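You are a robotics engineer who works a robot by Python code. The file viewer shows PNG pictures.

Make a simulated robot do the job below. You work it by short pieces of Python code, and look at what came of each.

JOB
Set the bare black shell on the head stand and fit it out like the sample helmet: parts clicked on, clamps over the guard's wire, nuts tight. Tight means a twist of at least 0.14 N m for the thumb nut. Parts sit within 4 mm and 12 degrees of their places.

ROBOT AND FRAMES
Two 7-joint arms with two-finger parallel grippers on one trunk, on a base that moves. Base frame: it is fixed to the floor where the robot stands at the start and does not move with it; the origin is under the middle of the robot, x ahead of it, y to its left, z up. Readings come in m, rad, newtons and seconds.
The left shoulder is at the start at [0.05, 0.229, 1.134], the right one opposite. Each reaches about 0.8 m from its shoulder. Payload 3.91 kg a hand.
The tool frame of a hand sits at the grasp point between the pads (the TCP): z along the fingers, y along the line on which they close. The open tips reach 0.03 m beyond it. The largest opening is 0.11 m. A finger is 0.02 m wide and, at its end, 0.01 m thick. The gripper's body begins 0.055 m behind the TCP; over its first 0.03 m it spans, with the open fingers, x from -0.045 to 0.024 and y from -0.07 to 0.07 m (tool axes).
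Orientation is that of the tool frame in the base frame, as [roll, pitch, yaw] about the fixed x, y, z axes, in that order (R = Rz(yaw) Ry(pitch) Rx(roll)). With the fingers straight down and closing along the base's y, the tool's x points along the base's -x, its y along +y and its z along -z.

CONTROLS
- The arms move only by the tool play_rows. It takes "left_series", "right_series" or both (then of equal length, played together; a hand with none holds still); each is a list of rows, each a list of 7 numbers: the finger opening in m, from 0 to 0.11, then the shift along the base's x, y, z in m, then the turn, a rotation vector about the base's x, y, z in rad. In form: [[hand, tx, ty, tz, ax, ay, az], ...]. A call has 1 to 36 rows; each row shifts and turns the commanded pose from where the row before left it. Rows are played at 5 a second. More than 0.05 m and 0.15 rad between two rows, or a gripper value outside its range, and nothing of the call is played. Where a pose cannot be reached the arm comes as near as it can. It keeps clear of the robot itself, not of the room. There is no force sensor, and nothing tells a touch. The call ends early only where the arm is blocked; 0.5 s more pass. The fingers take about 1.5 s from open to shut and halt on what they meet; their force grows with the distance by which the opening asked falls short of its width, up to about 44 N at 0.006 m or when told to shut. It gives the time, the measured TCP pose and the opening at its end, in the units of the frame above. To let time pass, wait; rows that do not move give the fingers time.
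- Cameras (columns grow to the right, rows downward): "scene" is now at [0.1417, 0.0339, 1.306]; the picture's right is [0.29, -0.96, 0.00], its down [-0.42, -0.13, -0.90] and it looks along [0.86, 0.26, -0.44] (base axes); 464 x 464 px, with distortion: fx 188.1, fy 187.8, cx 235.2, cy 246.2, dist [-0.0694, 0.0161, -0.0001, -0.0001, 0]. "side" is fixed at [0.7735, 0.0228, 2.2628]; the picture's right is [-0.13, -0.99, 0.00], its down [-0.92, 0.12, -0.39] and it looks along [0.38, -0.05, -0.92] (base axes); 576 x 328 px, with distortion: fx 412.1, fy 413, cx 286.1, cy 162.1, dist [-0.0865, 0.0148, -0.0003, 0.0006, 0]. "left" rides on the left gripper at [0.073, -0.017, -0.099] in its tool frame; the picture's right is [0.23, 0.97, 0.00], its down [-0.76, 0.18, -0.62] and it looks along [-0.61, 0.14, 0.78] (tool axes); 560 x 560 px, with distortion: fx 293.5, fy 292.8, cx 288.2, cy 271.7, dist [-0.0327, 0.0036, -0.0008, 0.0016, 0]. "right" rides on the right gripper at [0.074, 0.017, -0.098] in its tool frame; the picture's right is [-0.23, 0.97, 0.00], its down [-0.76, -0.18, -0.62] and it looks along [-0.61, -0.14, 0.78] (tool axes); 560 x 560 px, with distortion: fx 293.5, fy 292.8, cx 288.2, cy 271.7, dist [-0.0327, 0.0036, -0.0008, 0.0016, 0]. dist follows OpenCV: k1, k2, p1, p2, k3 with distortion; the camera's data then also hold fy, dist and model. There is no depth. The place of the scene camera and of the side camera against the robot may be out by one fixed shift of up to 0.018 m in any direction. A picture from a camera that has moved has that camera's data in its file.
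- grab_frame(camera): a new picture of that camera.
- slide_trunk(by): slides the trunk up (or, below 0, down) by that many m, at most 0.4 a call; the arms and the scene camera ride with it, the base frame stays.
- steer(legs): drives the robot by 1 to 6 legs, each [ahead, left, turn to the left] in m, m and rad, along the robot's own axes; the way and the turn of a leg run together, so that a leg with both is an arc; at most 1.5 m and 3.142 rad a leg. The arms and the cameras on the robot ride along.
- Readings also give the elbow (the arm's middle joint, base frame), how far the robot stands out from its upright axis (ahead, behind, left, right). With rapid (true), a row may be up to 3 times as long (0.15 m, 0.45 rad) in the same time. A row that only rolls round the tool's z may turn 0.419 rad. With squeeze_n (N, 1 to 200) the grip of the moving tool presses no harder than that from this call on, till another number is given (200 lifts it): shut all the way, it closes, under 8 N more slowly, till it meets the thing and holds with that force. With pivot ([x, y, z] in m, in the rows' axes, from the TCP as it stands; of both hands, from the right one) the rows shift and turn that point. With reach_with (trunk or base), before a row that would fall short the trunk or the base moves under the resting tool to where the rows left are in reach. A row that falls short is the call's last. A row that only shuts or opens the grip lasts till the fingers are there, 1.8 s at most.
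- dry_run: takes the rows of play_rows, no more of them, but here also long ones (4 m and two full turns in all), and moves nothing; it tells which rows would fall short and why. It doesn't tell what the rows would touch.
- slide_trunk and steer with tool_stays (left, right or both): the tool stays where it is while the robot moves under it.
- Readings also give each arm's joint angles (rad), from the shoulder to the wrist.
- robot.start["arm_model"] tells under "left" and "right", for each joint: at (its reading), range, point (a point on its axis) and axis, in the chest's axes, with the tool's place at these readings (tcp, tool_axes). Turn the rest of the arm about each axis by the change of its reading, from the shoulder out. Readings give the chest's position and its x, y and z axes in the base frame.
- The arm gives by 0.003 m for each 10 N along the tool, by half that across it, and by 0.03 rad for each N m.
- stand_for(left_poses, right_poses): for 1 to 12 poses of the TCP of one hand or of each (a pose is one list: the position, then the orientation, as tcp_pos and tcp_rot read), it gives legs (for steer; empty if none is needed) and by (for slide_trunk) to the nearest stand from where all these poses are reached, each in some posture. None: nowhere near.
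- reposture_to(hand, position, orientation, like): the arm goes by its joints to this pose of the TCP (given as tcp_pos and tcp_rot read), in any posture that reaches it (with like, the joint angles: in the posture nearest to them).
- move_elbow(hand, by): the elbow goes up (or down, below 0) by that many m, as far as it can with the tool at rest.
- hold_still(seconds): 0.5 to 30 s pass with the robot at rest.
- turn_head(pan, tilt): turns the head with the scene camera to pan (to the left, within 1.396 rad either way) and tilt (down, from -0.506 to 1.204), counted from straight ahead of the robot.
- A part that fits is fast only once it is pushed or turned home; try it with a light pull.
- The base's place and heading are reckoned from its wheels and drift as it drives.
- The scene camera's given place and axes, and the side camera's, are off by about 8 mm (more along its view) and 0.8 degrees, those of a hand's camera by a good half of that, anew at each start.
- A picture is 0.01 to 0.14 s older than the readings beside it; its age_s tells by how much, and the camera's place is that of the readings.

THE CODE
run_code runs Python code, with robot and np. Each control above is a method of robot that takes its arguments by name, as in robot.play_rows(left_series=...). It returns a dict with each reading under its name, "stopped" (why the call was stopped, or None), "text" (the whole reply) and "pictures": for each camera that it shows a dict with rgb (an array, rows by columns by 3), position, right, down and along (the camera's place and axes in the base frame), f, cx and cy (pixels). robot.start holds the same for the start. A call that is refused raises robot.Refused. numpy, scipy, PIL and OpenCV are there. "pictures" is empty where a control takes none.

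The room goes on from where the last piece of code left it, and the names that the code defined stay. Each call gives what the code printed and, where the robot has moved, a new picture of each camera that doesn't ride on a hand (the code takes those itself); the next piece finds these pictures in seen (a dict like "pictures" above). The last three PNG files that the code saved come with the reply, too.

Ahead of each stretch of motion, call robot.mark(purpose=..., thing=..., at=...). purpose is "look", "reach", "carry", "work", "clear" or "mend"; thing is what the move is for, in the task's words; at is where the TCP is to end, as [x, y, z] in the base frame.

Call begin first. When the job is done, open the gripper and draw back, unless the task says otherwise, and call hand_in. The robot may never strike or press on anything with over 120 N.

Request:
begin()

```text
The code runs in /workdir/runs/start0.
clock: 0.0
left_tcp_pos: [0.3117, 0.1664, 1.3547]
left_tcp_rot: [-3.139, -0.001, -3.141]
left_finger_gap: 0.11
left_joint angles: [2.869, 0.504, -2.037, 1.408, 2.623, -2.011, 0.876]
left_elbow: [0.1333, 0.364, 1.4012]
right_tcp_pos: [0.329, -0.1263, 1.3734]
right_tcp_rot: [3.139, 0.001, 3.138]
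right_finger_gap: 0.1101
right_joint angles: [2.869, 0.326, -2.115, 1.225, -0.445, 2.011, -2.332]
right_elbow: [0.1394, -0.3108, 1.4183]
trunk travel left (down, up): [-0.354, 0.149]
robot x, y, heading: [-0.0008, 0.0035, -0.003]
stands out: [0.377, 0.295, 0.437, 0.387]
chest position: [0.0, 0.0003, 1.1333]
chest axes: [[1.0, 0.0, 0.0], [0.0, 1.0, 0.0], [0.0, 0.0, 1.0]]
head pan, tilt: [0.293, 0.454]
at 0 s; pictures: scene, side
```

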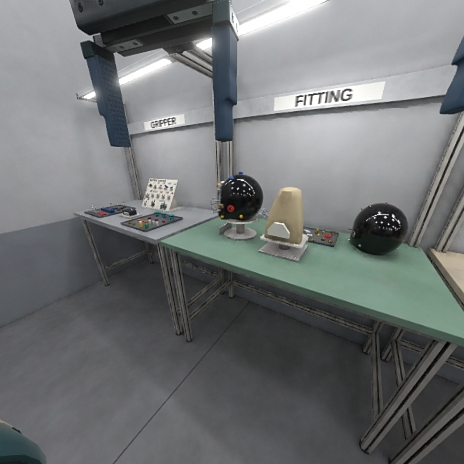

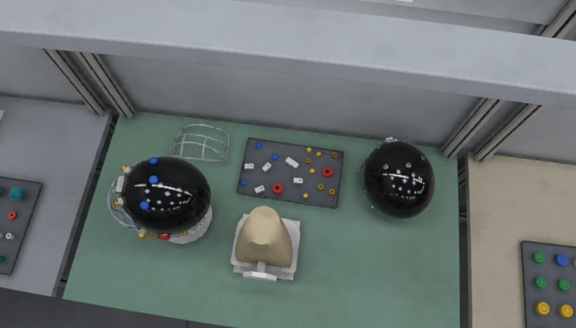

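```python
import numpy as np, cv2, os, json
from PIL import Image
print(robot.start.keys())
for k,v in robot.start.items():
    if k not in ('pictures','text'): print(k, v)
for c,p in robot.start['pictures'].items():
    print(c, {k:v for k,v in p.items() if k!='rgb'})
def save(img,name,scale=1,box=None):
    im=Image.fromarray(img)
    if box: im=im.crop(box)
    im=im.resize((int(im.width*scale),int(im.height*scale)),Image.BICUBIC)
    im.save(name)
P0=robot.start['pictures']
save(P0['side']['rgb'],'side0.png',4,(90,100,450,310))
save(P0['scene']['rgb'],'scene0.png',5,(190,150,430,290))
print(os.getcwd())
```

```text
dict_keys(['stopped', 'text', 'clock', 'left_tcp_pos', 'left_tcp_rot', 'left_finger_gap', 'left_joint angles', 'left_elbow', 'right_tcp_pos', 'right_tcp_rot', 'right_finger_gap', 'right_joint angles', 'right_elbow', 'trunk travel left (down, up)', 'robot x, y, heading', 'stands out', 'chest position', 'chest axes', 'head pan, tilt', 'pictures', 'arm_model'])
stopped None
clock 0.0
left_tcp_pos [0.3117, 0.1664, 1.3547]
left_tcp_rot [-3.139, -0.001, -3.141]
left_finger_gap 0.11
left_joint angles [2.869, 0.504, -2.037, 1.408, 2.623, -2.011, 0.876]
left_elbow [0.1333, 0.364, 1.4012]
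right_tcp_pos [0.329, -0.1263, 1.3734]
right_tcp_rot [3.139, 0.001, 3.138]
right_finger_gap 0.1101
right_joint angles [2.869, 0.326, -2.115, 1.225, -0.445, 2.011, -2.332]
right_elbow [0.1394, -0.3108, 1.4183]
trunk travel left (down, up) [-0.354, 0.149]
robot x, y, heading [-0.0008, 0.0035, -0.003]
stands out [0.377, 0.295, 0.437, 0.387]
chest position [0.0, 0.0003, 1.1333]
chest axes [[1.0, 0.0, 0.0], [0.0, 1.0, 0.0], [0.0, 0.0, 1.0]]
head pan, tilt [0.293, 0.454]
arm_model {'left': {'at': [2.86932, 0.5037, -2.03697, 1.40935, 2.62253, -2.0101, 0.87685], 'range': [[-1.15192, 2.96706], [-0.40143, 2.56563], [-2.56563, 2.56563], [0.03491, 2.51327], [-2.86234, 2.86234], [-2.00713, 2.00713], [-3.00197, 3.00197]], 'point': [[0.05, 0.1646, 0.0], [0.05, 0.229, 0.0], [0.0719, 0.2739, 0.0784], [0.134, 0.363, 0.2674], [0.1925, 0.3084, 0.324], [0.3107, 0.1667, 0.411], [0.3107, 0.1666, 0.356]], 'axis': [[0.0, -1.0, 0.0], [-0.9632, 0.0, 0.2688], [-0.2354, -0.4827, -0.8435], [0.8021, 0.3936, -0.4491], [-0.5796, 0.6945, -0.4263], [-0.768, -0.6405, 0.0005], [-0.0004, 0.0012, 1.0]], 'slides': [False, False, False, False, False, False, False], 'tcp': [0.3108, 0.1665, 0.221], 'tool_axes': [[-1.0, -0.0011, -0.0004], [-0.0011, 1.0, -0.0012], [0.0004, -0.0012, -1.0]]}, 'right': {'at': [2.86897, 0.3262, -2.11499, 1.22574, -0.44419, 2.00992, -2.33141], 'range': [[-1.15192, 2.96706], [-0.40143, 2.56563], [-2.56563, 2.56563], [0.03491, 2.51327], [-2.86234, 2.86234], [-2.00713, 2.00713], [-3.00197, 3.00197]], 'point': [[0.05, -0.1646, 0.0], [0.05, -0.229, 0.0], [0.0737, -0.2588, 0.0848], [0.1405, -0.3122, 0.2853], [0.2014, -0.2609, 0.3425], [0.3289, -0.1274, 0.4294], [0.3289, -0.1273, 0.3744]], 'axis': [[0.0, -1.0, 0.0], [0.9631, 0.0, -0.2693], [0.2551, -0.3205, 0.9123], [-0.7792, 0.4905, 0.3902],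 [0.625, 0.6542, 0.4259], [-0.7235, 0.6903, 0.0015], [-0.0005, 0.0016, -1.0]], 'slides': [False, False, False, False, False, False, False], 'tcp': [0.3288, -0.1271, 0.2394], 'tool_axes': [[-1.0, 0.0013, 0.0005], [0.0013, 1.0, 0.0016], [-0.0005, 0.0016, -1.0]]}}
scene {'position': array([0.1417, 0.0339, 1.306 ]), 'right': array([ 0.2884, -0.9575,  0.    ]), 'down': array([-0.42  , -0.1265, -0.8986]), 'along': array([ 0.8605,  0.2592, -0.4387]), 'f': 188.1, 'cx': 235.2, 'cy': 246.2, 'fy': 187.8, 'dist': array([-0.0694,  0.0161, -0.0001, -0.0001,  0.    ]), 'model': 'radial', 'age_s': 0.108}
right {'position': array([ 0.2565, -0.1109,  1.4715]), 'right': array([0.2301, 0.9731, 0.0017]), 'down': array([ 0.761, -0.181,  0.623]), 'along': array([ 0.6066, -0.1421, -0.7822]), 'f': 293.5, 'cx': 288.2, 'cy': 271.7, 'fy': 292.8, 'dist': array([-0.0327,  0.0036, -0.0008,  0.0016,  0.    ]), 'model': 'radial', 'age_s': 0.11}
left {'position': array([0.2361, 0.1502, 1.4548]), 'right': array([-0.2286,  0.9735, -0.0032]), 'down': array([0.7609, 0.1808, 0.6232]), 'along': array([ 0.6072,  0.1401, -0.7821]), 'f': 293.5, 'cx': 288.2, 'cy': 271.7, 'fy': 292.8, 'dist': array([-0.0327,  0.0036, -0.0008,  0.0016,  0.    ]), 'model': 'radial', 'age_s': 0.131}
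side {'position': array([0.7735, 0.0228, 2.2628]), 'right': array([-0.1268, -0.9919,  0.    ]), 'down': array([-0.9154,  0.1171, -0.3852]), 'along': array([ 0.382 , -0.0489, -0.9229]), 'f': 412.1, 'cx': 286.1, 'cy': 162.1, 'fy': 413.0, 'dist': array([-0.0865,  0.0148, -0.0003,  0.0006,  0.    ]), 'model': 'radial', 'age_s': 0.135}
/workdir/runs/start0
at 0 s; pictures: side0.png, scene0.png
```

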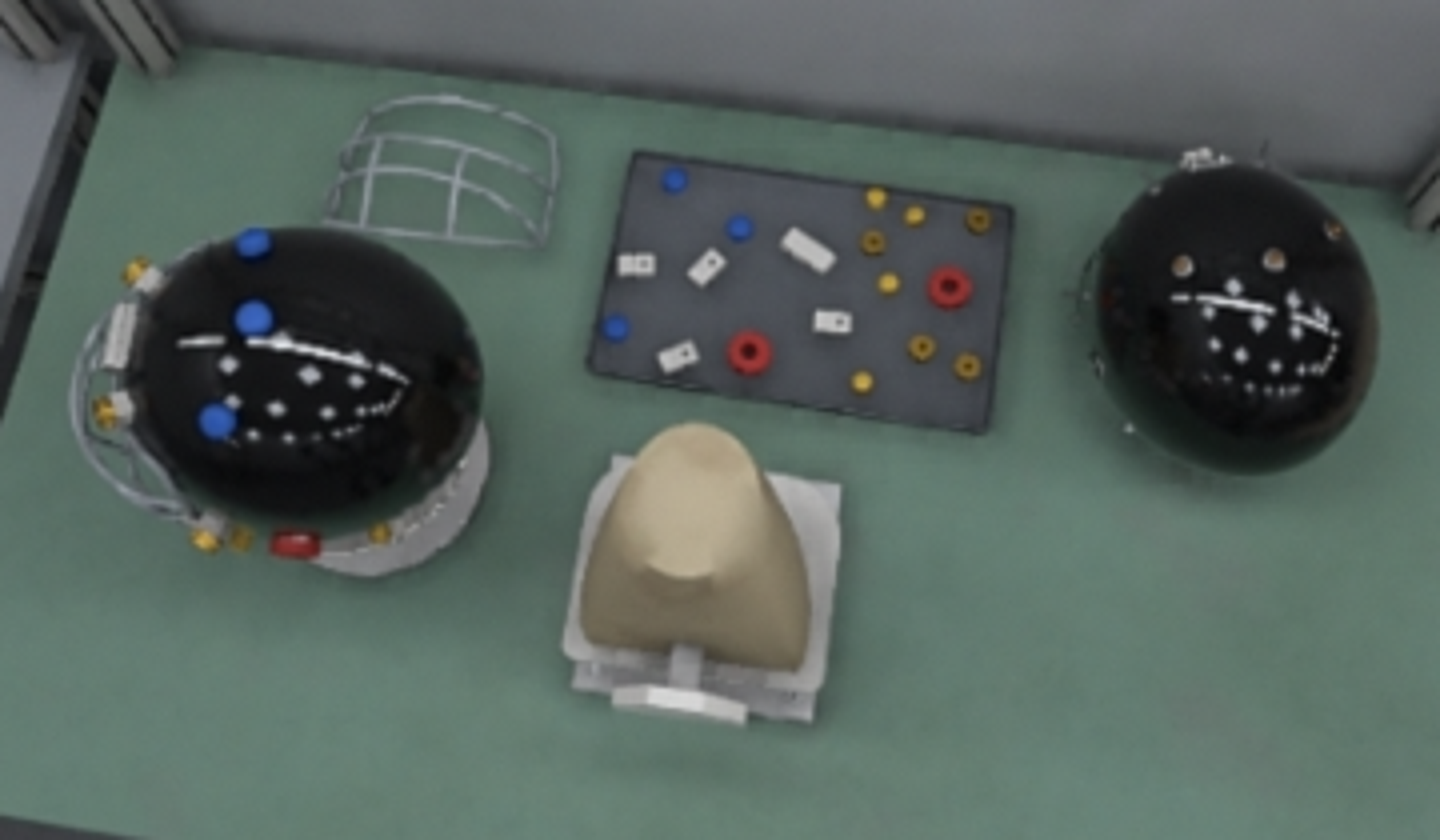

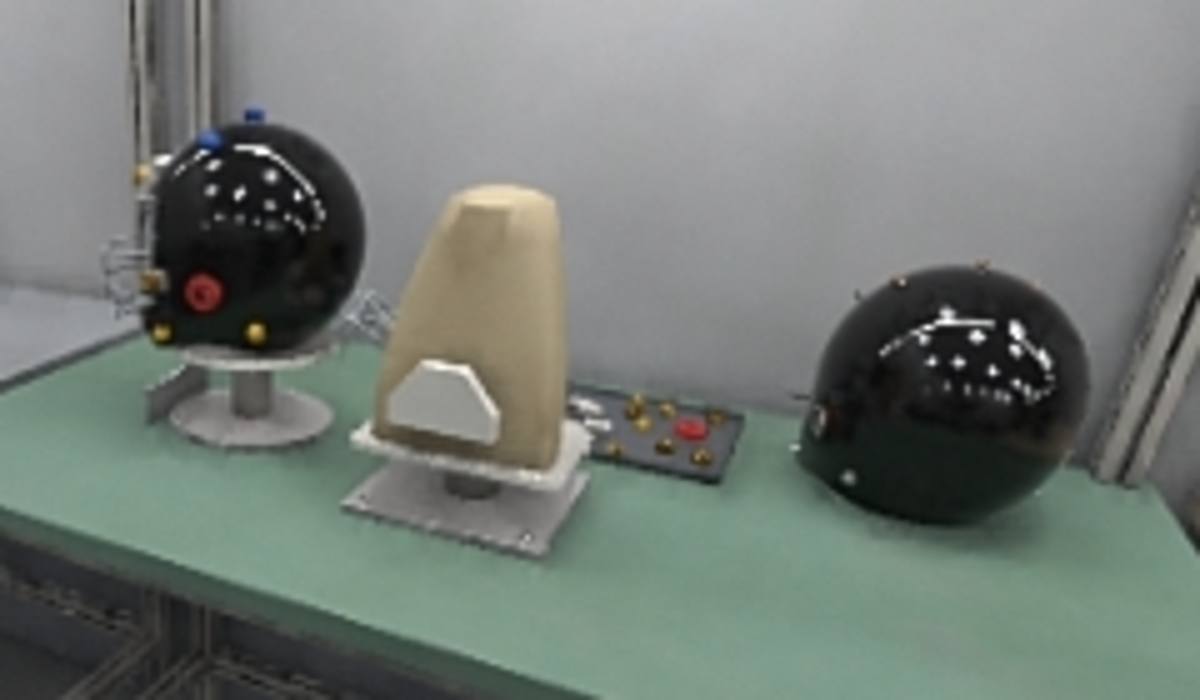

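```python
save(P0['left']['rgb'],'l0.png',2)
save(P0['right']['rgb'],'r0.png',2)
print(robot.start['text'])
print([m for m in dir(robot) if not m.startswith('_')])
```

```text
clock: 0.0
left_tcp_pos: [0.3117, 0.1664, 1.3547]
left_tcp_rot: [-3.139, -0.001, -3.141]
left_finger_gap: 0.11
left_joint angles: [2.869, 0.504, -2.037, 1.408, 2.623, -2.011, 0.876]
left_elbow: [0.1333, 0.364, 1.4012]
right_tcp_pos: [0.329, -0.1263, 1.3734]
right_tcp_rot: [3.139, 0.001, 3.138]
right_finger_gap: 0.1101
right_joint angles: [2.869, 0.326, -2.115, 1.225, -0.445, 2.011, -2.332]
right_elbow: [0.1394, -0.3108, 1.4183]
trunk travel left (down, up): [-0.354, 0.149]
robot x, y, heading: [-0.0008, 0.0035, -0.003]
stands out: [0.377, 0.295, 0.437, 0.387]
chest position: [0.0, 0.0003, 1.1333]
chest axes: [[1.0, 0.0, 0.0], [0.0, 1.0, 0.0], [0.0, 0.0, 1.0]]
head pan, tilt: [0.293, 0.454]
['Refused', 'start']
at 0 s; pictures: l0.png, r0.png
```

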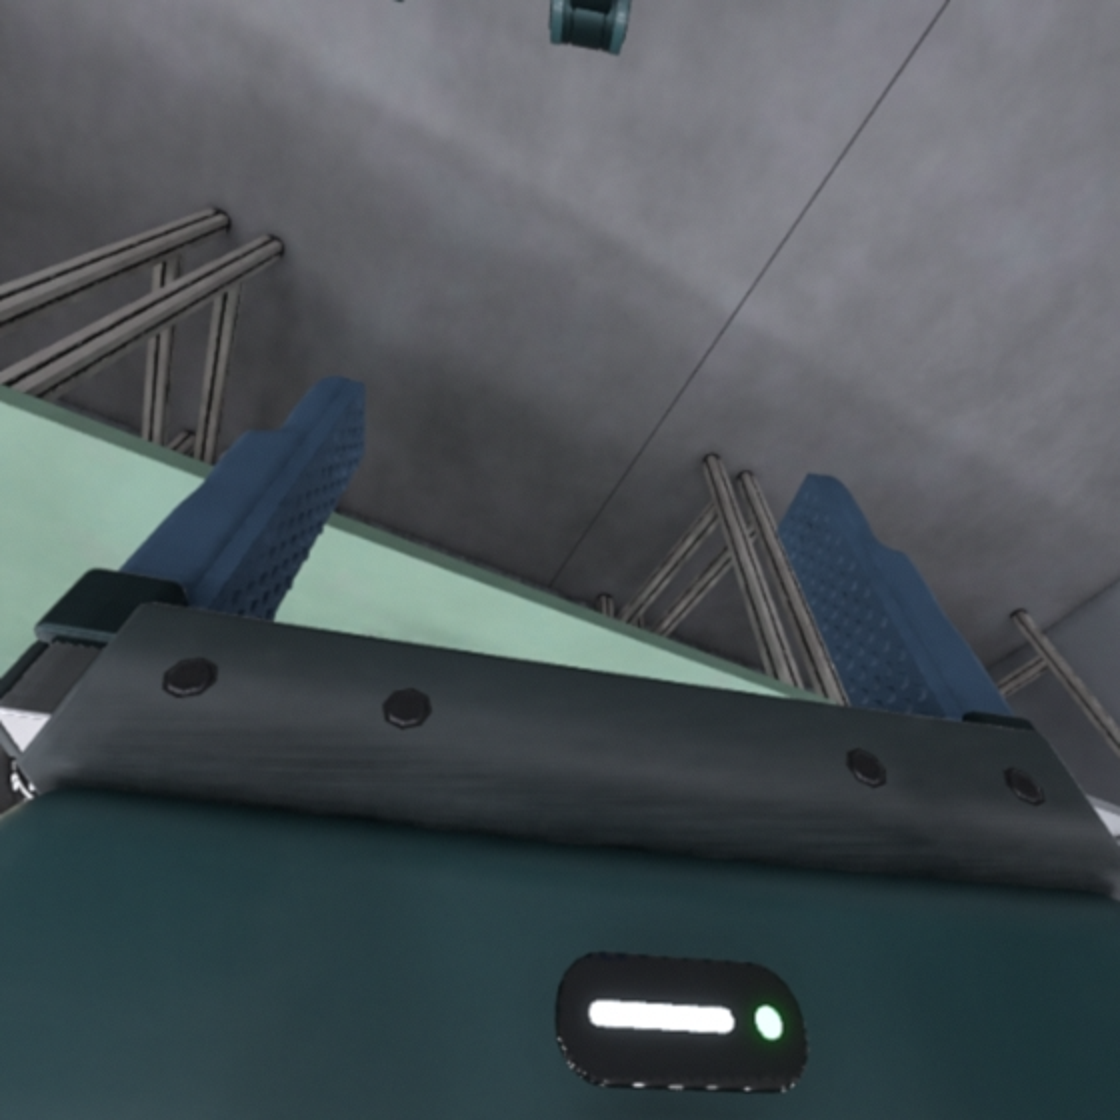

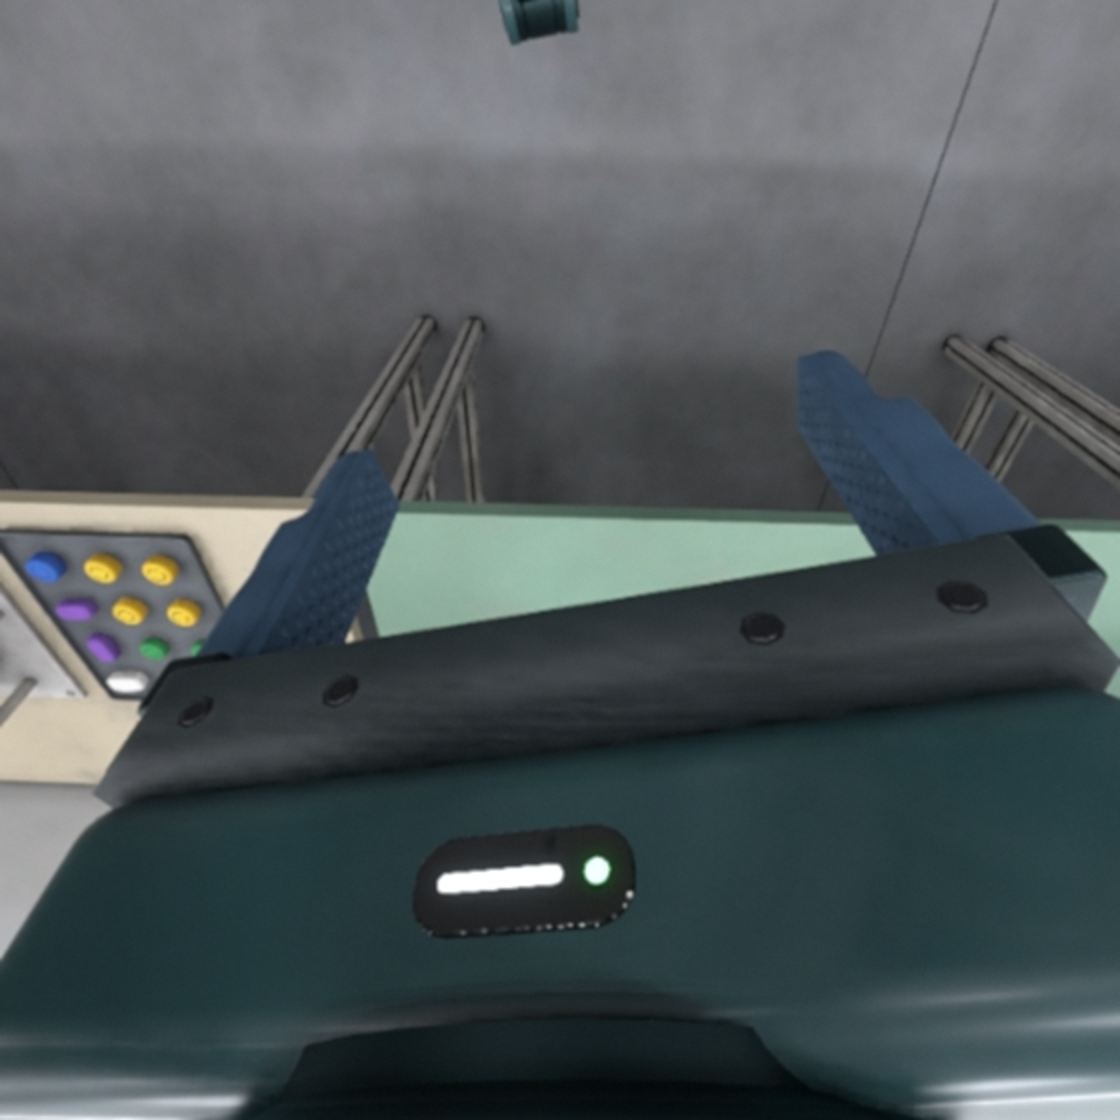

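```python
lib = r'''
import numpy as np, cv2, pickle, os
from PIL import Image, ImageDraw
from scipy.spatial.transform import Rotation as Rot
from scipy.optimize import least_squares
np.set_printoptions(precision=4,suppress=True,linewidth=150)
def K(p): return np.array([[p['f'],0,p['cx']],[0,p['fy'],p['cy']],[0,0,1.]])
def camR(p):
    M=np.array([p['right'],p['down'],p['along']],float).T
    u,s,vt=np.linalg.svd(M); return u@vt
def ray(p,uv):
    n=cv2.undistortPointsIter(np.array([[uv]],float),K(p),np.array(p['dist'],float),None,None,(cv2.TERM_CRITERIA_COUNT|cv2.TERM_CRITERIA_EPS,50,1e-9))[0,0]
    d=camR(p)@np.array([n[0],n[1],1.]); return np.array(p['position'],float),d/np.linalg.norm(d)
def proj(p,X):
    X=np.atleast_2d(np.array(X,float)); c=(X-p['position'])@camR(p)
    x=c[:,0]/c[:,2]; y=c[:,1]/c[:,2]; k1,k2,p1,p2,k3=p['dist']; r2=x*x+y*y
    f=1+k1*r2+k2*r2*r2+k3*r2**3
    xd=x*f+2*p1*x*y+p2*(r2+2*x*x); yd=y*f+p1*(r2+2*y*y)+2*p2*x*y
    o=np.c_[p['f']*xd+p['cx'],p['fy']*yd+p['cy']]
    return o[0] if len(o)==1 else o
def onz(p,uv,z):
    o,d=ray(p,uv); return o+d*(z-o[2])/d[2]
def onplane(p,uv,P,n):
    o,d=ray(p,uv); return o+d*np.dot(np.array(P)-o,n)/np.dot(d,n)
def tri(obs,verbose=True):
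    A=np.zeros((3,3));b=np.zeros(3);rs=[ray(p,uv) for p,uv in obs]
    for o,d in rs:
        M=np.eye(3)-np.outer(d,d);A+=M;b+=M@o
    X=np.linalg.solve(A,b)
    e=[np.linalg.norm(np.cross(X-o,d)) for o,d in rs]
    return (X,np.round(np.array(e)*1000,1)) if verbose else X
def save(img,name,scale=1,box=None,grid=0,pts=None,gam=1.0,lines=None):
    if isinstance(img,dict): img=img['rgb']
    if gam!=1.0: img=(255*(img/255.)**gam).astype(np.uint8)
    im=Image.fromarray(img)
    if box is None: box=(0,0,im.width,im.height)
    box=tuple(int(round(b)) for b in box)
    im=im.crop(box)
    im=im.resize((int(im.width*scale),int(im.height*scale)),Image.BICUBIC)
    d=ImageDraw.Draw(im)
    T=lambda u,v:((u+.5-box[0])*scale-.5,(v+.5-box[1])*scale-.5)
    if grid:
        for u in range((box[0]//grid+1)*grid,box[2],grid):
            x=T(u,0)[0]; d.line([(x,0),(x,8)],fill=(255,255,0)); d.text((x+2,8),str(u),fill=(255,255,0))
            for v in range((box[1]//grid+1)*grid,box[3],grid):
                y=T(0,v)[1]; d.line([(x-2,y),(x+2,y)],fill=(0,255,255)); d.line([(x,y-2),(x,y+2)],fill=(0,255,255))
        for v in range((box[1]//grid+1)*grid,box[3],grid):
            y=T(0,v)[1]; d.line([(0,y),(8,y)],fill=(255,255,0)); d.text((10,y-5),str(v),fill=(255,255,0))
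    if lines is not None:
        for L in lines:
            d.line([T(*q) for q in L],fill=(0,255,0))
    if pts is not None:
        for q in np.atleast_2d(pts):
            x,y=T(*q); d.line([(x-5,y),(x+5,y)],fill=(255,0,255)); d.line([(x,y-5),(x,y+5)],fill=(255,0,255))
    if name: im.save(name)
    return im
def mont(ims,name,cols=None):
    cols=cols or len(ims); w=max(i.width for i in ims); h=max(i.height for i in ims)
    rows=(len(ims)+cols-1)//cols; M=Image.new('RGB',(w*cols,h*rows))
    for k,i in enumerate(ims): M.paste(i,((k%cols)*w,(k//cols)*h))
    M.save(name)
def unit(v): v=np.array(v,float); return v/np.linalg.norm(v)
def Rrpy(r): return Rot.from_euler('xyz',r).as_matrix()
def rpy(R): return Rot.from_matrix(R).as_euler('xyz')
def rv(v): return Rot.from_rotvec(np.array(v,float)).as_matrix()
def Rz(a): return rv([0,0,a])
def frame(z,x):
    z=unit(z); x=np.array(x,float); x=unit(x-z*np.dot(x,z)); return np.c_[x,np.cross(z,x),z]
'''
open('lib.py','w').write(lib); exec(lib)
sc,sd=P0['scene'],P0['side']
f1=lambda x,y:(90+(x+.5)/4-.5,100+(y+.5)/4-.5)
f2=lambda x,y:(190+(x+.5)/5-.5,150+(y+.5)/5-.5)
for n,a,b in [('blue top',(254,317),(254,115)),('blue near',(217,421),(209,139)),('red sample',(296,545),(203,292)),('yel back',(380,533),(257,331)),('yel front',(241,540),(162,332)),
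 ('tray red',(948,287),(691,428)),('tray corner',(988,432),(720,481)),('tray far corner',(1014,206),(745,412)),('stand base corner',(813,720),(545,555)),('stand base corner L',(573,688),(341,506)),('head top',(695,495),(505,195)),('shell stud top',(1274,259),(982,266)),('shell stud near',(1182,265),(899,281))]:
    print(n,*tri([(sd,f1(*a)),(sc,f2(*b))]))
```

```text
blue top [1.2021 0.3279 1.2219] [4.4 4.4]
blue near [1.1384 0.3597 1.2017] [4.5 4.5]
red sample [1.0857 0.3499 1.0495] [3.5 3.5]
yel back [1.0983 0.2941 1.0076] [4.9 4.9]
yel front [1.1096 0.4081 0.9932] [4.2 4.2]
tray red [ 1.2924 -0.1975  0.8755] [6.1 6.1]
tray corner [ 1.1554 -0.2107  0.8697] [5.8 5.8]
tray far corner [ 1.3624 -0.2707  0.8784] [6.1 6.1]
stand base corner [ 0.9313 -0.0254  0.8728] [5.5 5.5]
stand base corner L [0.983  0.1712 0.8681] [3.3 3.3]
head top [1.0553 0.0469 1.1706] [2. 2.]
shell stud top [ 1.1943 -0.4099  1.1116] [4.5 4.5]
shell stud near [ 1.2074 -0.3459  1.088 ] [4.5 4.5]
at 0 s; pictures: none, as the robot has not moved
```

```python
save(sd,'a.png',2.5,grid=20)
save(sc,'b.png',2.5,grid=20)
for uv in [(63,298),(120,113),(458,158),(459,327),(270,327)]:
    print(uv,onz(sd,uv,0.865))
for uv in [(160,240),(463,333),(424,248),(218,216)]:
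    print(uv,onz(sc,uv,0.865))
```

```text
(63, 298) [0.9602 0.7495 0.865 ]
(120, 113) [1.642  0.5703 0.865 ]
(458, 158) [ 1.2869 -0.6918  0.865 ]
(459, 327) [ 0.71   -0.5318  0.865 ]
(270, 327) [0.7946 0.072  0.865 ]
(160, 240) [0.9595 0.7357 0.865 ]
(463, 333) [ 0.6525 -0.4913  0.865 ]
(424, 248) [ 1.2873 -0.7171  0.865 ]
(218, 216) [1.4951 0.5852 0.865 ]
at 0 s; pictures: a.png, b.png
```

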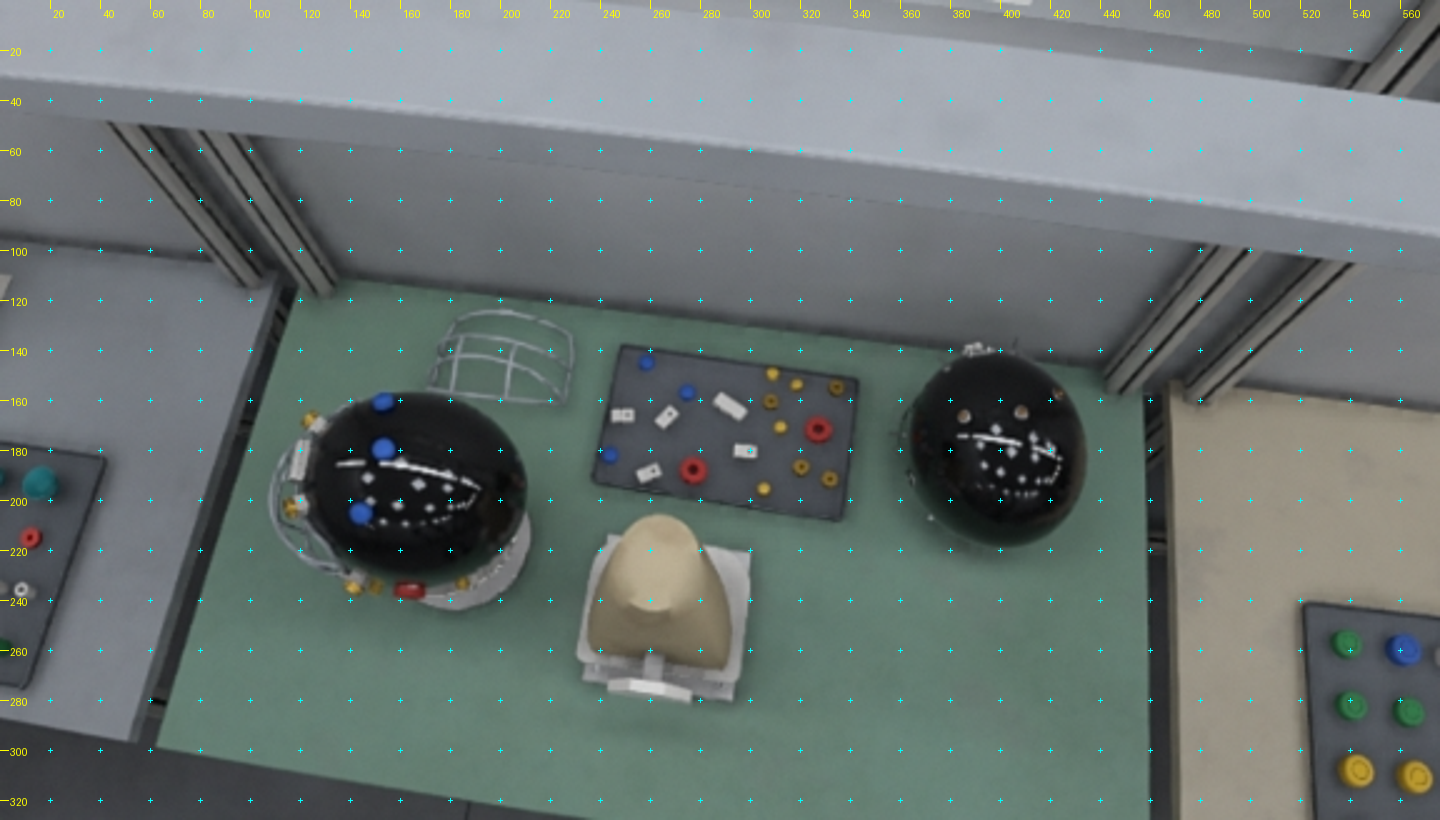

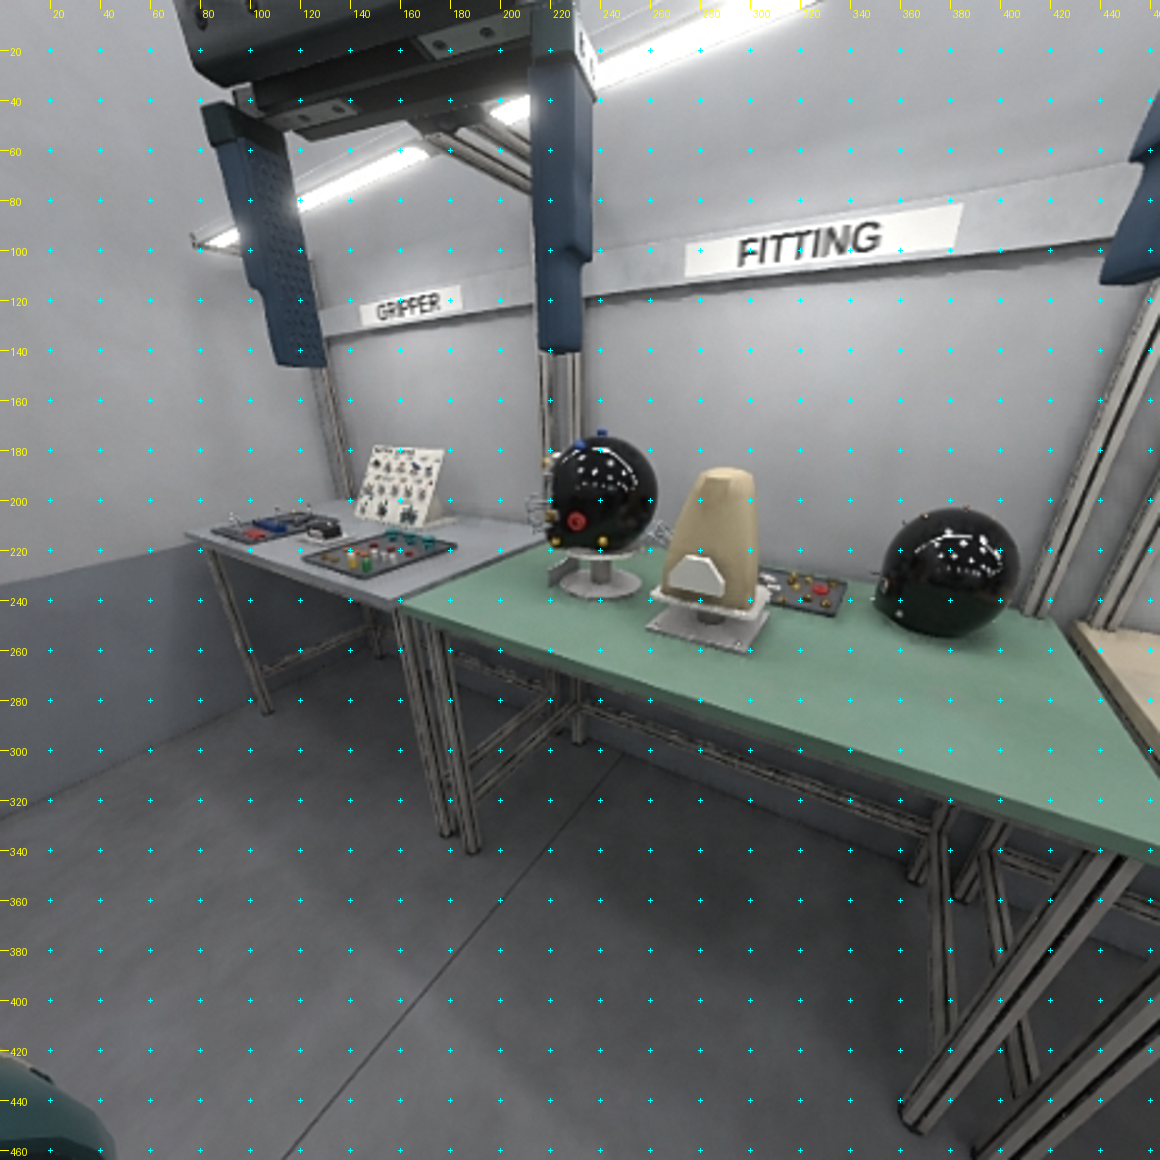

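```python
import time
for c,uv in [('left',(295,12)),('right',(270,10)),('left',(200,0))]:
    print(c,[onz(P0[c],uv,z) for z in (0.05,0.15,0.3)])
print([onz(sc,(0,422),z) for z in (0.3,0.9,1.1)])
th=-0.25
Rd=Rz(th)@np.diag([-1,1,-1.])
for X in [(1.2924,-0.1975,0.89),(1.4,0.05,0.89),(1.42,0.28,0.95)]:
    r=robot.stand_for(right_poses=[list(X)+list(rpy(Rd))]); print(r['text'])
    r=robot.stand_for(left_poses=[list(X)+list(rpy(Rd))]); print(r['text'])
print(r.keys())
```

```text
left [array([0.1442, 0.148 , 0.05  ]), array([0.1508, 0.1481, 0.15  ]), array([0.1606, 0.1484, 0.3   ])]
right [array([ 0.1467, -0.1526,  0.05  ]), array([ 0.1544, -0.1496,  0.15  ]), array([ 0.166 , -0.1452,  0.3   ])]
left [array([ 0.1871, -0.1922,  0.05  ]), array([ 0.1906, -0.1678,  0.15  ]), array([ 0.1958, -0.1312,  0.3   ])]
[array([0.1805, 1.096 , 0.3   ]), array([0.1574, 0.4625, 0.9   ]), array([0.1496, 0.2514, 1.1   ])]
legs: [[0.525, 0.0, 0.0], [0.0, 0.0, 1.047]]
by: 0.0
legs: [[0.525, 0.0, 0.0], [0.0, 0.0, -1.571]]
by: 0.0
legs: None
by: None
legs: None
by: None
legs: [[0.675, 0.525, 0.0], [0.0, 0.0, 1.047]]
by: 0.0
legs: [[0.675, 0.525, 0.0], [0.0, 0.0, -1.571]]
by: 0.0
dict_keys(['stopped', 'text', 'legs', 'by', 'pictures'])
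at 0 s; pictures: scene, side
```

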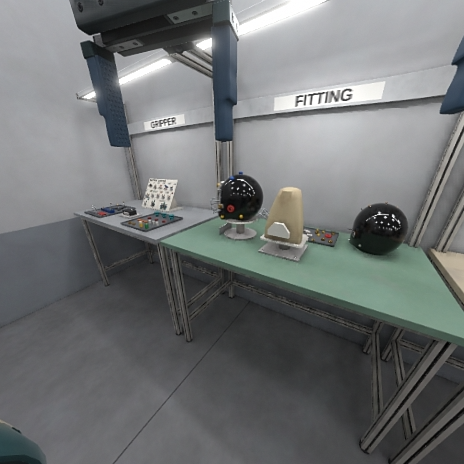

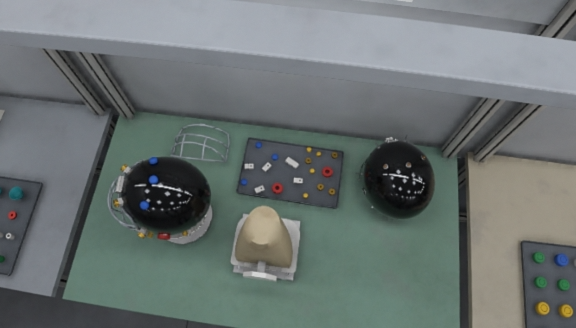

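```python
lib2=r'''
AM=robot.start['arm_model']
class Arm:
    def __init__(s,h):
        m=AM[h]; s.h=h; s.q0=np.array(m['at']); s.rng=np.array(m['range']); s.P=np.array(m['point']); s.A=np.array([unit(a) for a in m['axis']])
        s.tcp=np.array(m['tcp']); R=np.array(m['tool_axes']).T; u,_,vt=np.linalg.svd(R); s.R=u@vt
        s.Kx=[np.array([[0,-a[2],a[1]],[a[2],0,-a[0]],[-a[1],a[0],0]]) for a in s.A]; s.K2=[k@k for k in s.Kx]
    def fk(s,q,full=False):
        R=np.eye(3);t=np.zeros(3);pts=[];axs=[]
        for i in range(7):
            pts.append(R@s.P[i]+t);axs.append(R@s.A[i])
            d=q[i]-s.q0[i]; Ri=np.eye(3)+np.sin(d)*s.Kx[i]+(1-np.cos(d))*s.K2[i]
            t=t+R@(s.P[i]-Ri@s.P[i]); R=R@Ri
        p=R@s.tcp+t
        return (p,R@s.R,np.array(pts),np.array(axs)) if full else (p,R@s.R)
    def ik(s,p,R,q,it=80,margin=0.03,center=0.0):
        q=np.array(q,float); lo=s.rng[:,0]+margin; hi=s.rng[:,1]-margin; mid=(lo+hi)/2
        for k in range(it):
            pp,RR,pts,axs=s.fk(q,True)
            e=np.r_[p-pp,0.3*Rot.from_matrix(R@RR.T).as_rotvec()]
            if np.linalg.norm(e)<2e-4 and (center==0 or k>it*0.6): break
            J=np.r_[np.cross(axs,pp-pts).T,0.3*axs.T]
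            w=np.ones(7)
            for _ in range(2):
                Jw=J*w; Ji=Jw.T@np.linalg.inv(Jw@Jw.T+2e-4*np.eye(6)); dq=w*(Ji@e)
                if center and k<it*0.6:
                    g=-center*((q-mid)/(hi-lo)*2)**5
                    dq=dq+w*((np.eye(7)-Ji@Jw)@g)
                bad=((q<=lo+1e-6)&(dq<0))|((q>=hi-1e-6)&(dq>0))
                if not bad.any(): break
                w[bad]=0
            m=np.abs(dq).max()
            if m>0.35: dq*=0.35/m
            q=np.clip(q+dq,lo,hi)
        pp,RR=s.fk(q); return q,np.linalg.norm(p-pp),np.linalg.norm(Rot.from_matrix(R@RR.T).as_rotvec())
    def margin(s,q): return np.minimum(q-s.rng[:,0],s.rng[:,1]-q)
ARM={h:Arm(h) for h in('left','right')}
'''
open('lib2.py','w').write(lib2); exec(lib2)
for h in ARM:
    a=ARM[h]; p,R,pts,axs=a.fk(a.q0,True)
    print(h,np.linalg.norm(pts[3]-pts[1]),np.linalg.norm(pts[5]-pts[3]),np.linalg.norm(p-pts[5]))
    p,R,pts,axs=a.fk(np.zeros(7),True); print(p,'\n',R,'\n',pts,'\n',axs)
```

```text
left 0.31066824749240146 0.3006285748228201 0.19000013157890178
[ 0.0502  0.229  -0.8   ] 
 [[-1.     -0.      0.0002]
 [-0.      1.     -0.0001]
 [-0.0002 -0.0001 -1.    ]] 
 [[ 0.05    0.1646  0.    ]
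 [ 0.05    0.229   0.    ]
 [ 0.05    0.229  -0.093 ]
 [ 0.0701  0.229  -0.31  ]
 [ 0.0501  0.229  -0.406 ]
 [ 0.0501  0.229  -0.61  ]
 [ 0.0501  0.2289 -0.665 ]] 
 [[ 0.     -1.      0.    ]
 [ 1.      0.      0.0001]
 [-0.0001 -0.0001  1.    ]
 [ 0.     -1.     -0.0001]
 [-0.0001  0.      1.    ]
 [ 0.0001 -1.      0.0001]
 [-0.0002  0.0001  1.    ]]
right 0.31065830103185715 0.3006832386415977 0.1900002631577125
[ 0.0499 -0.2291 -0.8   ] 
 [[-1.     -0.0001 -0.0001]
 [-0.0001  1.     -0.    ]
 [ 0.0001 -0.     -1.    ]] 
 [[ 0.05   -0.1646  0.    ]
 [ 0.05   -0.229   0.    ]
 [ 0.05   -0.229  -0.093 ]
 [ 0.07   -0.229  -0.31  ]
 [ 0.05   -0.229  -0.406 ]
 [ 0.0499 -0.2291 -0.61  ]
 [ 0.0499 -0.2291 -0.665 ]] 
 [[ 0.     -1.      0.    ]
 [-1.      0.      0.    ]
 [-0.     -0.     -1.    ]
 [ 0.0001 -1.      0.    ]
 [-0.0001 -0.0001 -1.    ]
 [ 0.0001 -1.      0.0001]
 [-0.0001 -0.     -1.    ]]
at 0 s; pictures: none, as the robot has not moved
```

```python
lib3=r'''
TH=-0.26
RT=Rz(TH)
def B(u,v,z=None):
    if z is None: return (RT@np.array([u,v,0.]))[:2]
    return RT@np.array([u,v,z],float)
def Tb(X): return np.array(X,float)@RT
def upd(r):
    global S
    if 'left_tcp_pos' in r: S=r
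    if r.get('stopped'): print('STOPPED:',r['stopped'])
    return r
def pose(h,s=None):
    s=s or S; return np.array(s[h+'_tcp_pos']),Rrpy(s[h+'_tcp_rot'])
def joints(h,s=None): return np.array((s or S)[h+'_joint angles'])
def basepose(s=None): return np.array((s or S)['robot x, y, heading'])
def chest(s=None):
    s=s or S; A=np.array(s['chest axes']).T; u,_,vt=np.linalg.svd(A); return np.array(s['chest position']),u@vt
def leg_to(x,y,hd,cur=None):
    c=basepose() if cur is None else cur; d=Rz(-c[2])[:2,:2]@np.array([x-c[0],y-c[1]]); t=hd-c[2]
    k=1 if abs(t)<1e-6 else (t/2)/np.sin(t/2)
    d=k*Rz(-t/2)[:2,:2]@d; return [float(d[0]),float(d[1]),float(t)]
def grab(c,tag=None):
    r=robot.grab_frame(camera=c); p=r['pictures'][c]; upd(r); p['cam']=c
    p['S']={k:v for k,v in S.items() if k not in('pictures','text')}
    if tag:
        PIC[tag]=p; pickle.dump(p,open('pic_%s.pkl'%tag,'wb'))
    return p
def st():
    b=basepose(); print('t',S['clock'],'base(u,v,h)',Tb([b[0],b[1],0])[:2],round(b[2]-TH,4),'chest z',S['chest position'][2],'out',S['stands out'])
    for h in('left','right'):
        p,R=pose(h); print(h,'T',Tb(p),'z',Tb(R[:,2]),'x',Tb(R[:,0]),'gap',S[h+'_finger_gap'],'q',joints(h),'elb',Tb(S[h+'_elbow']))
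'''
open('lib3.py','w').write(lib3); exec(lib3)
S=robot.start; PIC={'sc0':sc,'sd0':sd}
sc['cam']='scene'; sd['cam']='side'; sc['S']=sd['S']={k:v for k,v in S.items() if k not in('pictures','text')}
tx,ty=B(0.49,0.0)
leg=leg_to(tx,ty,TH); print(leg)
robot.mark(purpose='reach',thing='bare black shell',at=[float(x) for x in B(0.82,-0.13,1.37)])
r=upd(robot.steer(legs=[leg])); print(r['text']); st()
```

```text
[0.488555495589273, -0.06633916324784046, -0.257]
clock: 3.0
left_tcp_pos: [0.8134, -0.0468, 1.3557]
left_tcp_rot: [-3.14, 0.0, 2.884]
left_finger_gap: 0.11
left_joint angles: [2.869, 0.503, -2.037, 1.408, 2.623, -2.011, 0.876]
left_elbow: [0.6935, 0.1907, 1.4027]
right_tcp_pos: [0.756, -0.3345, 1.3737]
right_tcp_rot: [3.14, 0.0, 2.882]
right_finger_gap: 0.1101
right_joint angles: [2.869, 0.326, -2.115, 1.225, -0.443, 2.011, -2.332]
right_elbow: [0.527, -0.4675, 1.419]
trunk travel left (down, up): [-0.354, 0.149]
robot x, y, heading: [0.4729, -0.1274, -0.26]
stands out: [0.376, 0.295, 0.436, 0.387]
chest position: [0.4719, -0.1272, 1.1345]
chest axes: [[0.9666, -0.2565, 0.0006], [0.2565, 0.9666, 0.0001], [-0.0006, 0.0001, 1.0]]
head pan, tilt: [0.293, 0.454]
t 3.0 base(u,v,h) [ 0.4898 -0.0015] 0.0 chest z 1.1345 out [0.376, 0.295, 0.436, 0.387]
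left T [0.7981 0.1639 1.3557] z [ 0.     -0.0016 -1.    ] x [-1.     -0.0024  0.    ] gap 0.11 q [ 2.869  0.503 -2.037  1.408  2.623 -2.011  0.876] elb [0.6212 0.3626 1.4027]
right T [ 0.8166 -0.1289  1.3737] z [-0.      0.0016 -1.    ] x [-1.     -0.0004 -0.    ] gap 0.1101 q [ 2.869  0.326 -2.115  1.225 -0.443  2.011 -2.332] elb [ 0.6295 -0.3163  1.419 ]
at 3 s; pictures: scene, side
```

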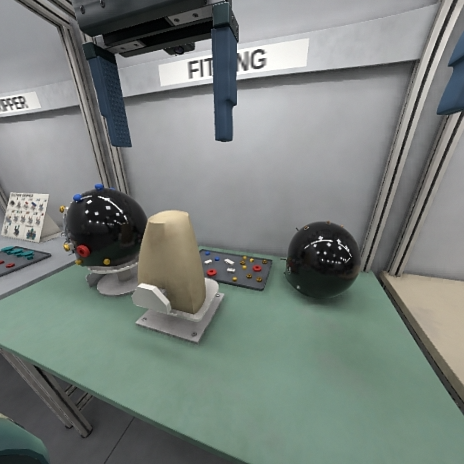

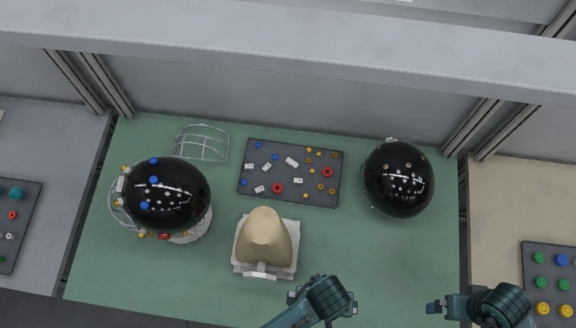

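```python
def grabn(c,n=6,tag=None):
    ps=[grab(c) for _ in range(n)]
    p=ps[-1]; p['rgb']=np.clip(np.mean([q['rgb'].astype(float) for q in ps],0)+.5,0,255).astype(np.uint8)
    p['noise']=float(np.std(ps[0]['rgb'].astype(float)-ps[1]['rgb'].astype(float))) if n>2 else 0
    if tag: PIC[tag]=p; pickle.dump(p,open('pic_%s.pkl'%tag,'wb'))
    return p
p=grabn('scene',8,'sc1'); print(p['noise'],S['clock'])
q=grabn('side',8,'sd1'); print(q['noise'],S['clock'])
l=grabn('left',3,'l1'); r_=grabn('right',3,'r1')
save(p,'a.png',7,(50,175,240,350),grid=20,gam=0.8)
save(p,'b.png',7,(190,210,375,310),grid=20,gam=0.6)
mont([save(l,None,1.3),save(r_,None,1.3)],'c.png')
```

```text
1.1035356968840682 3.0
1.0813077485600227 3.0
at 3 s; pictures: a.png, b.png, c.png
```

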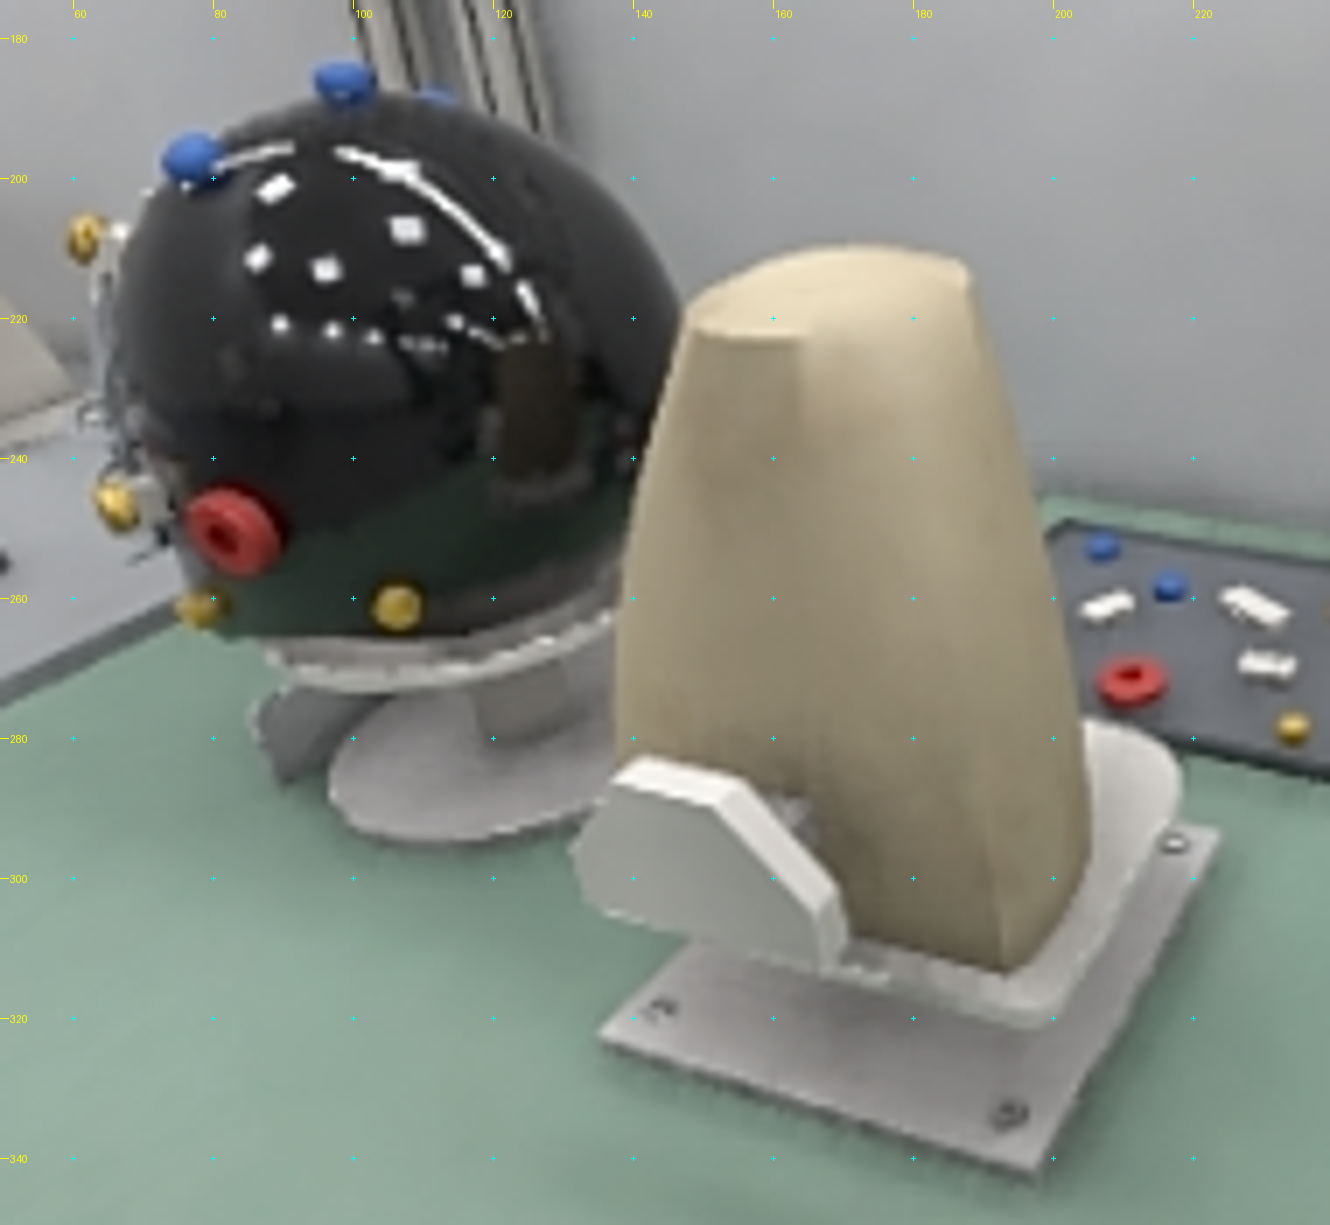

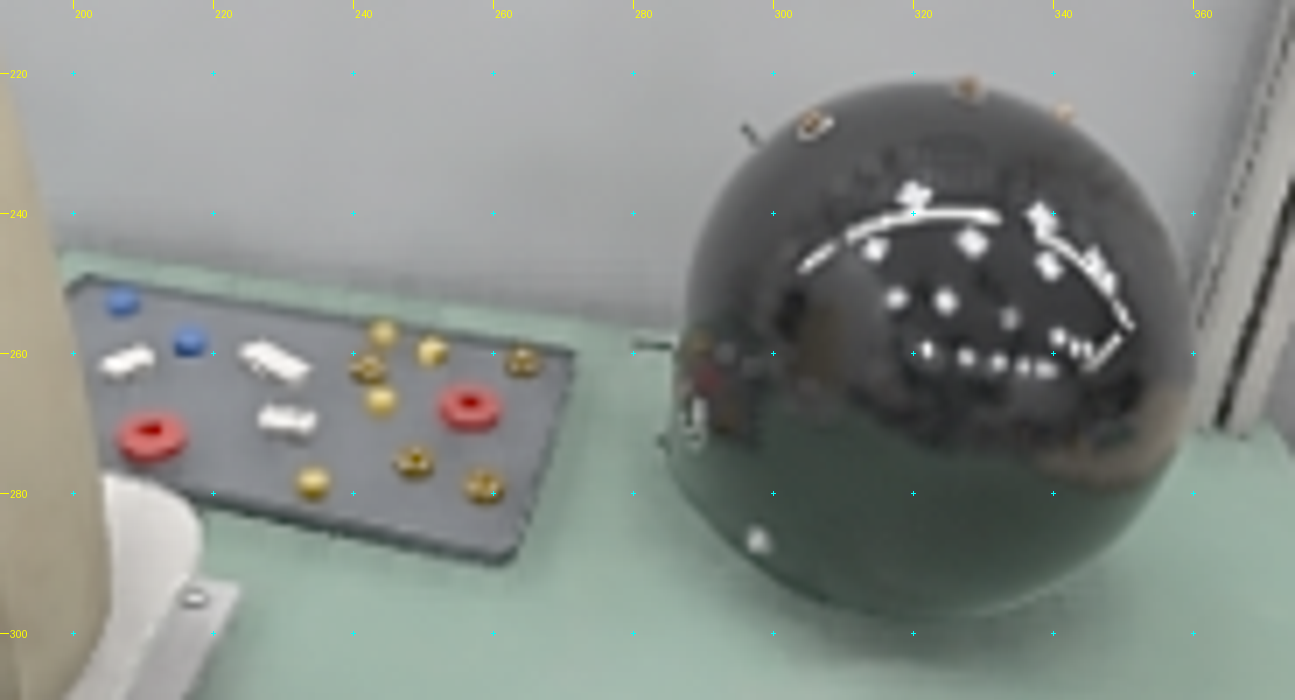

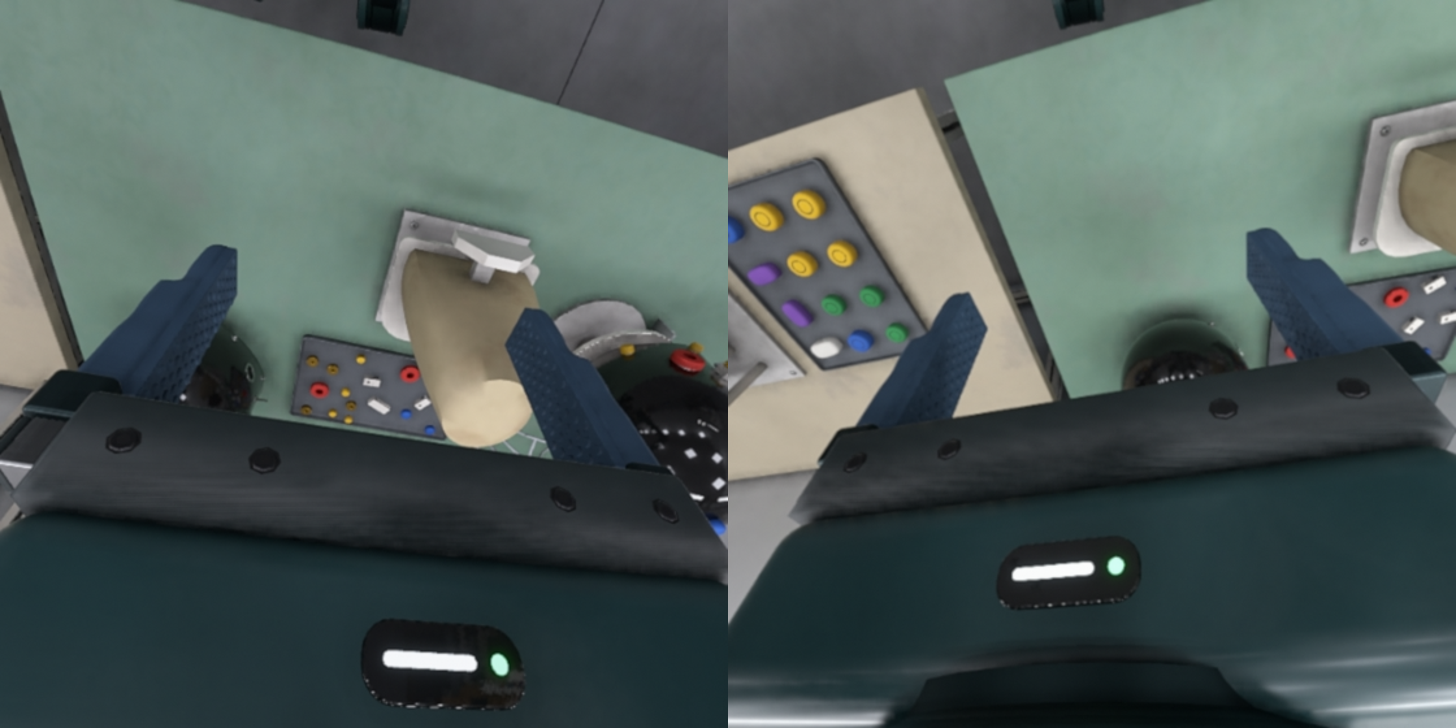

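```python
im=save(l,None,5,(280,150,560,400),gam=0.8); im.rotate(180).save('a.png')
im=save(l,None,7,(140,235,360,350),gam=0.7); im.rotate(180).save('b.png')
save(q,'c.png',8,(100,110,250,255),gam=0.7)
```

```text
at 3 s; pictures: a.png, b.png, c.png
```

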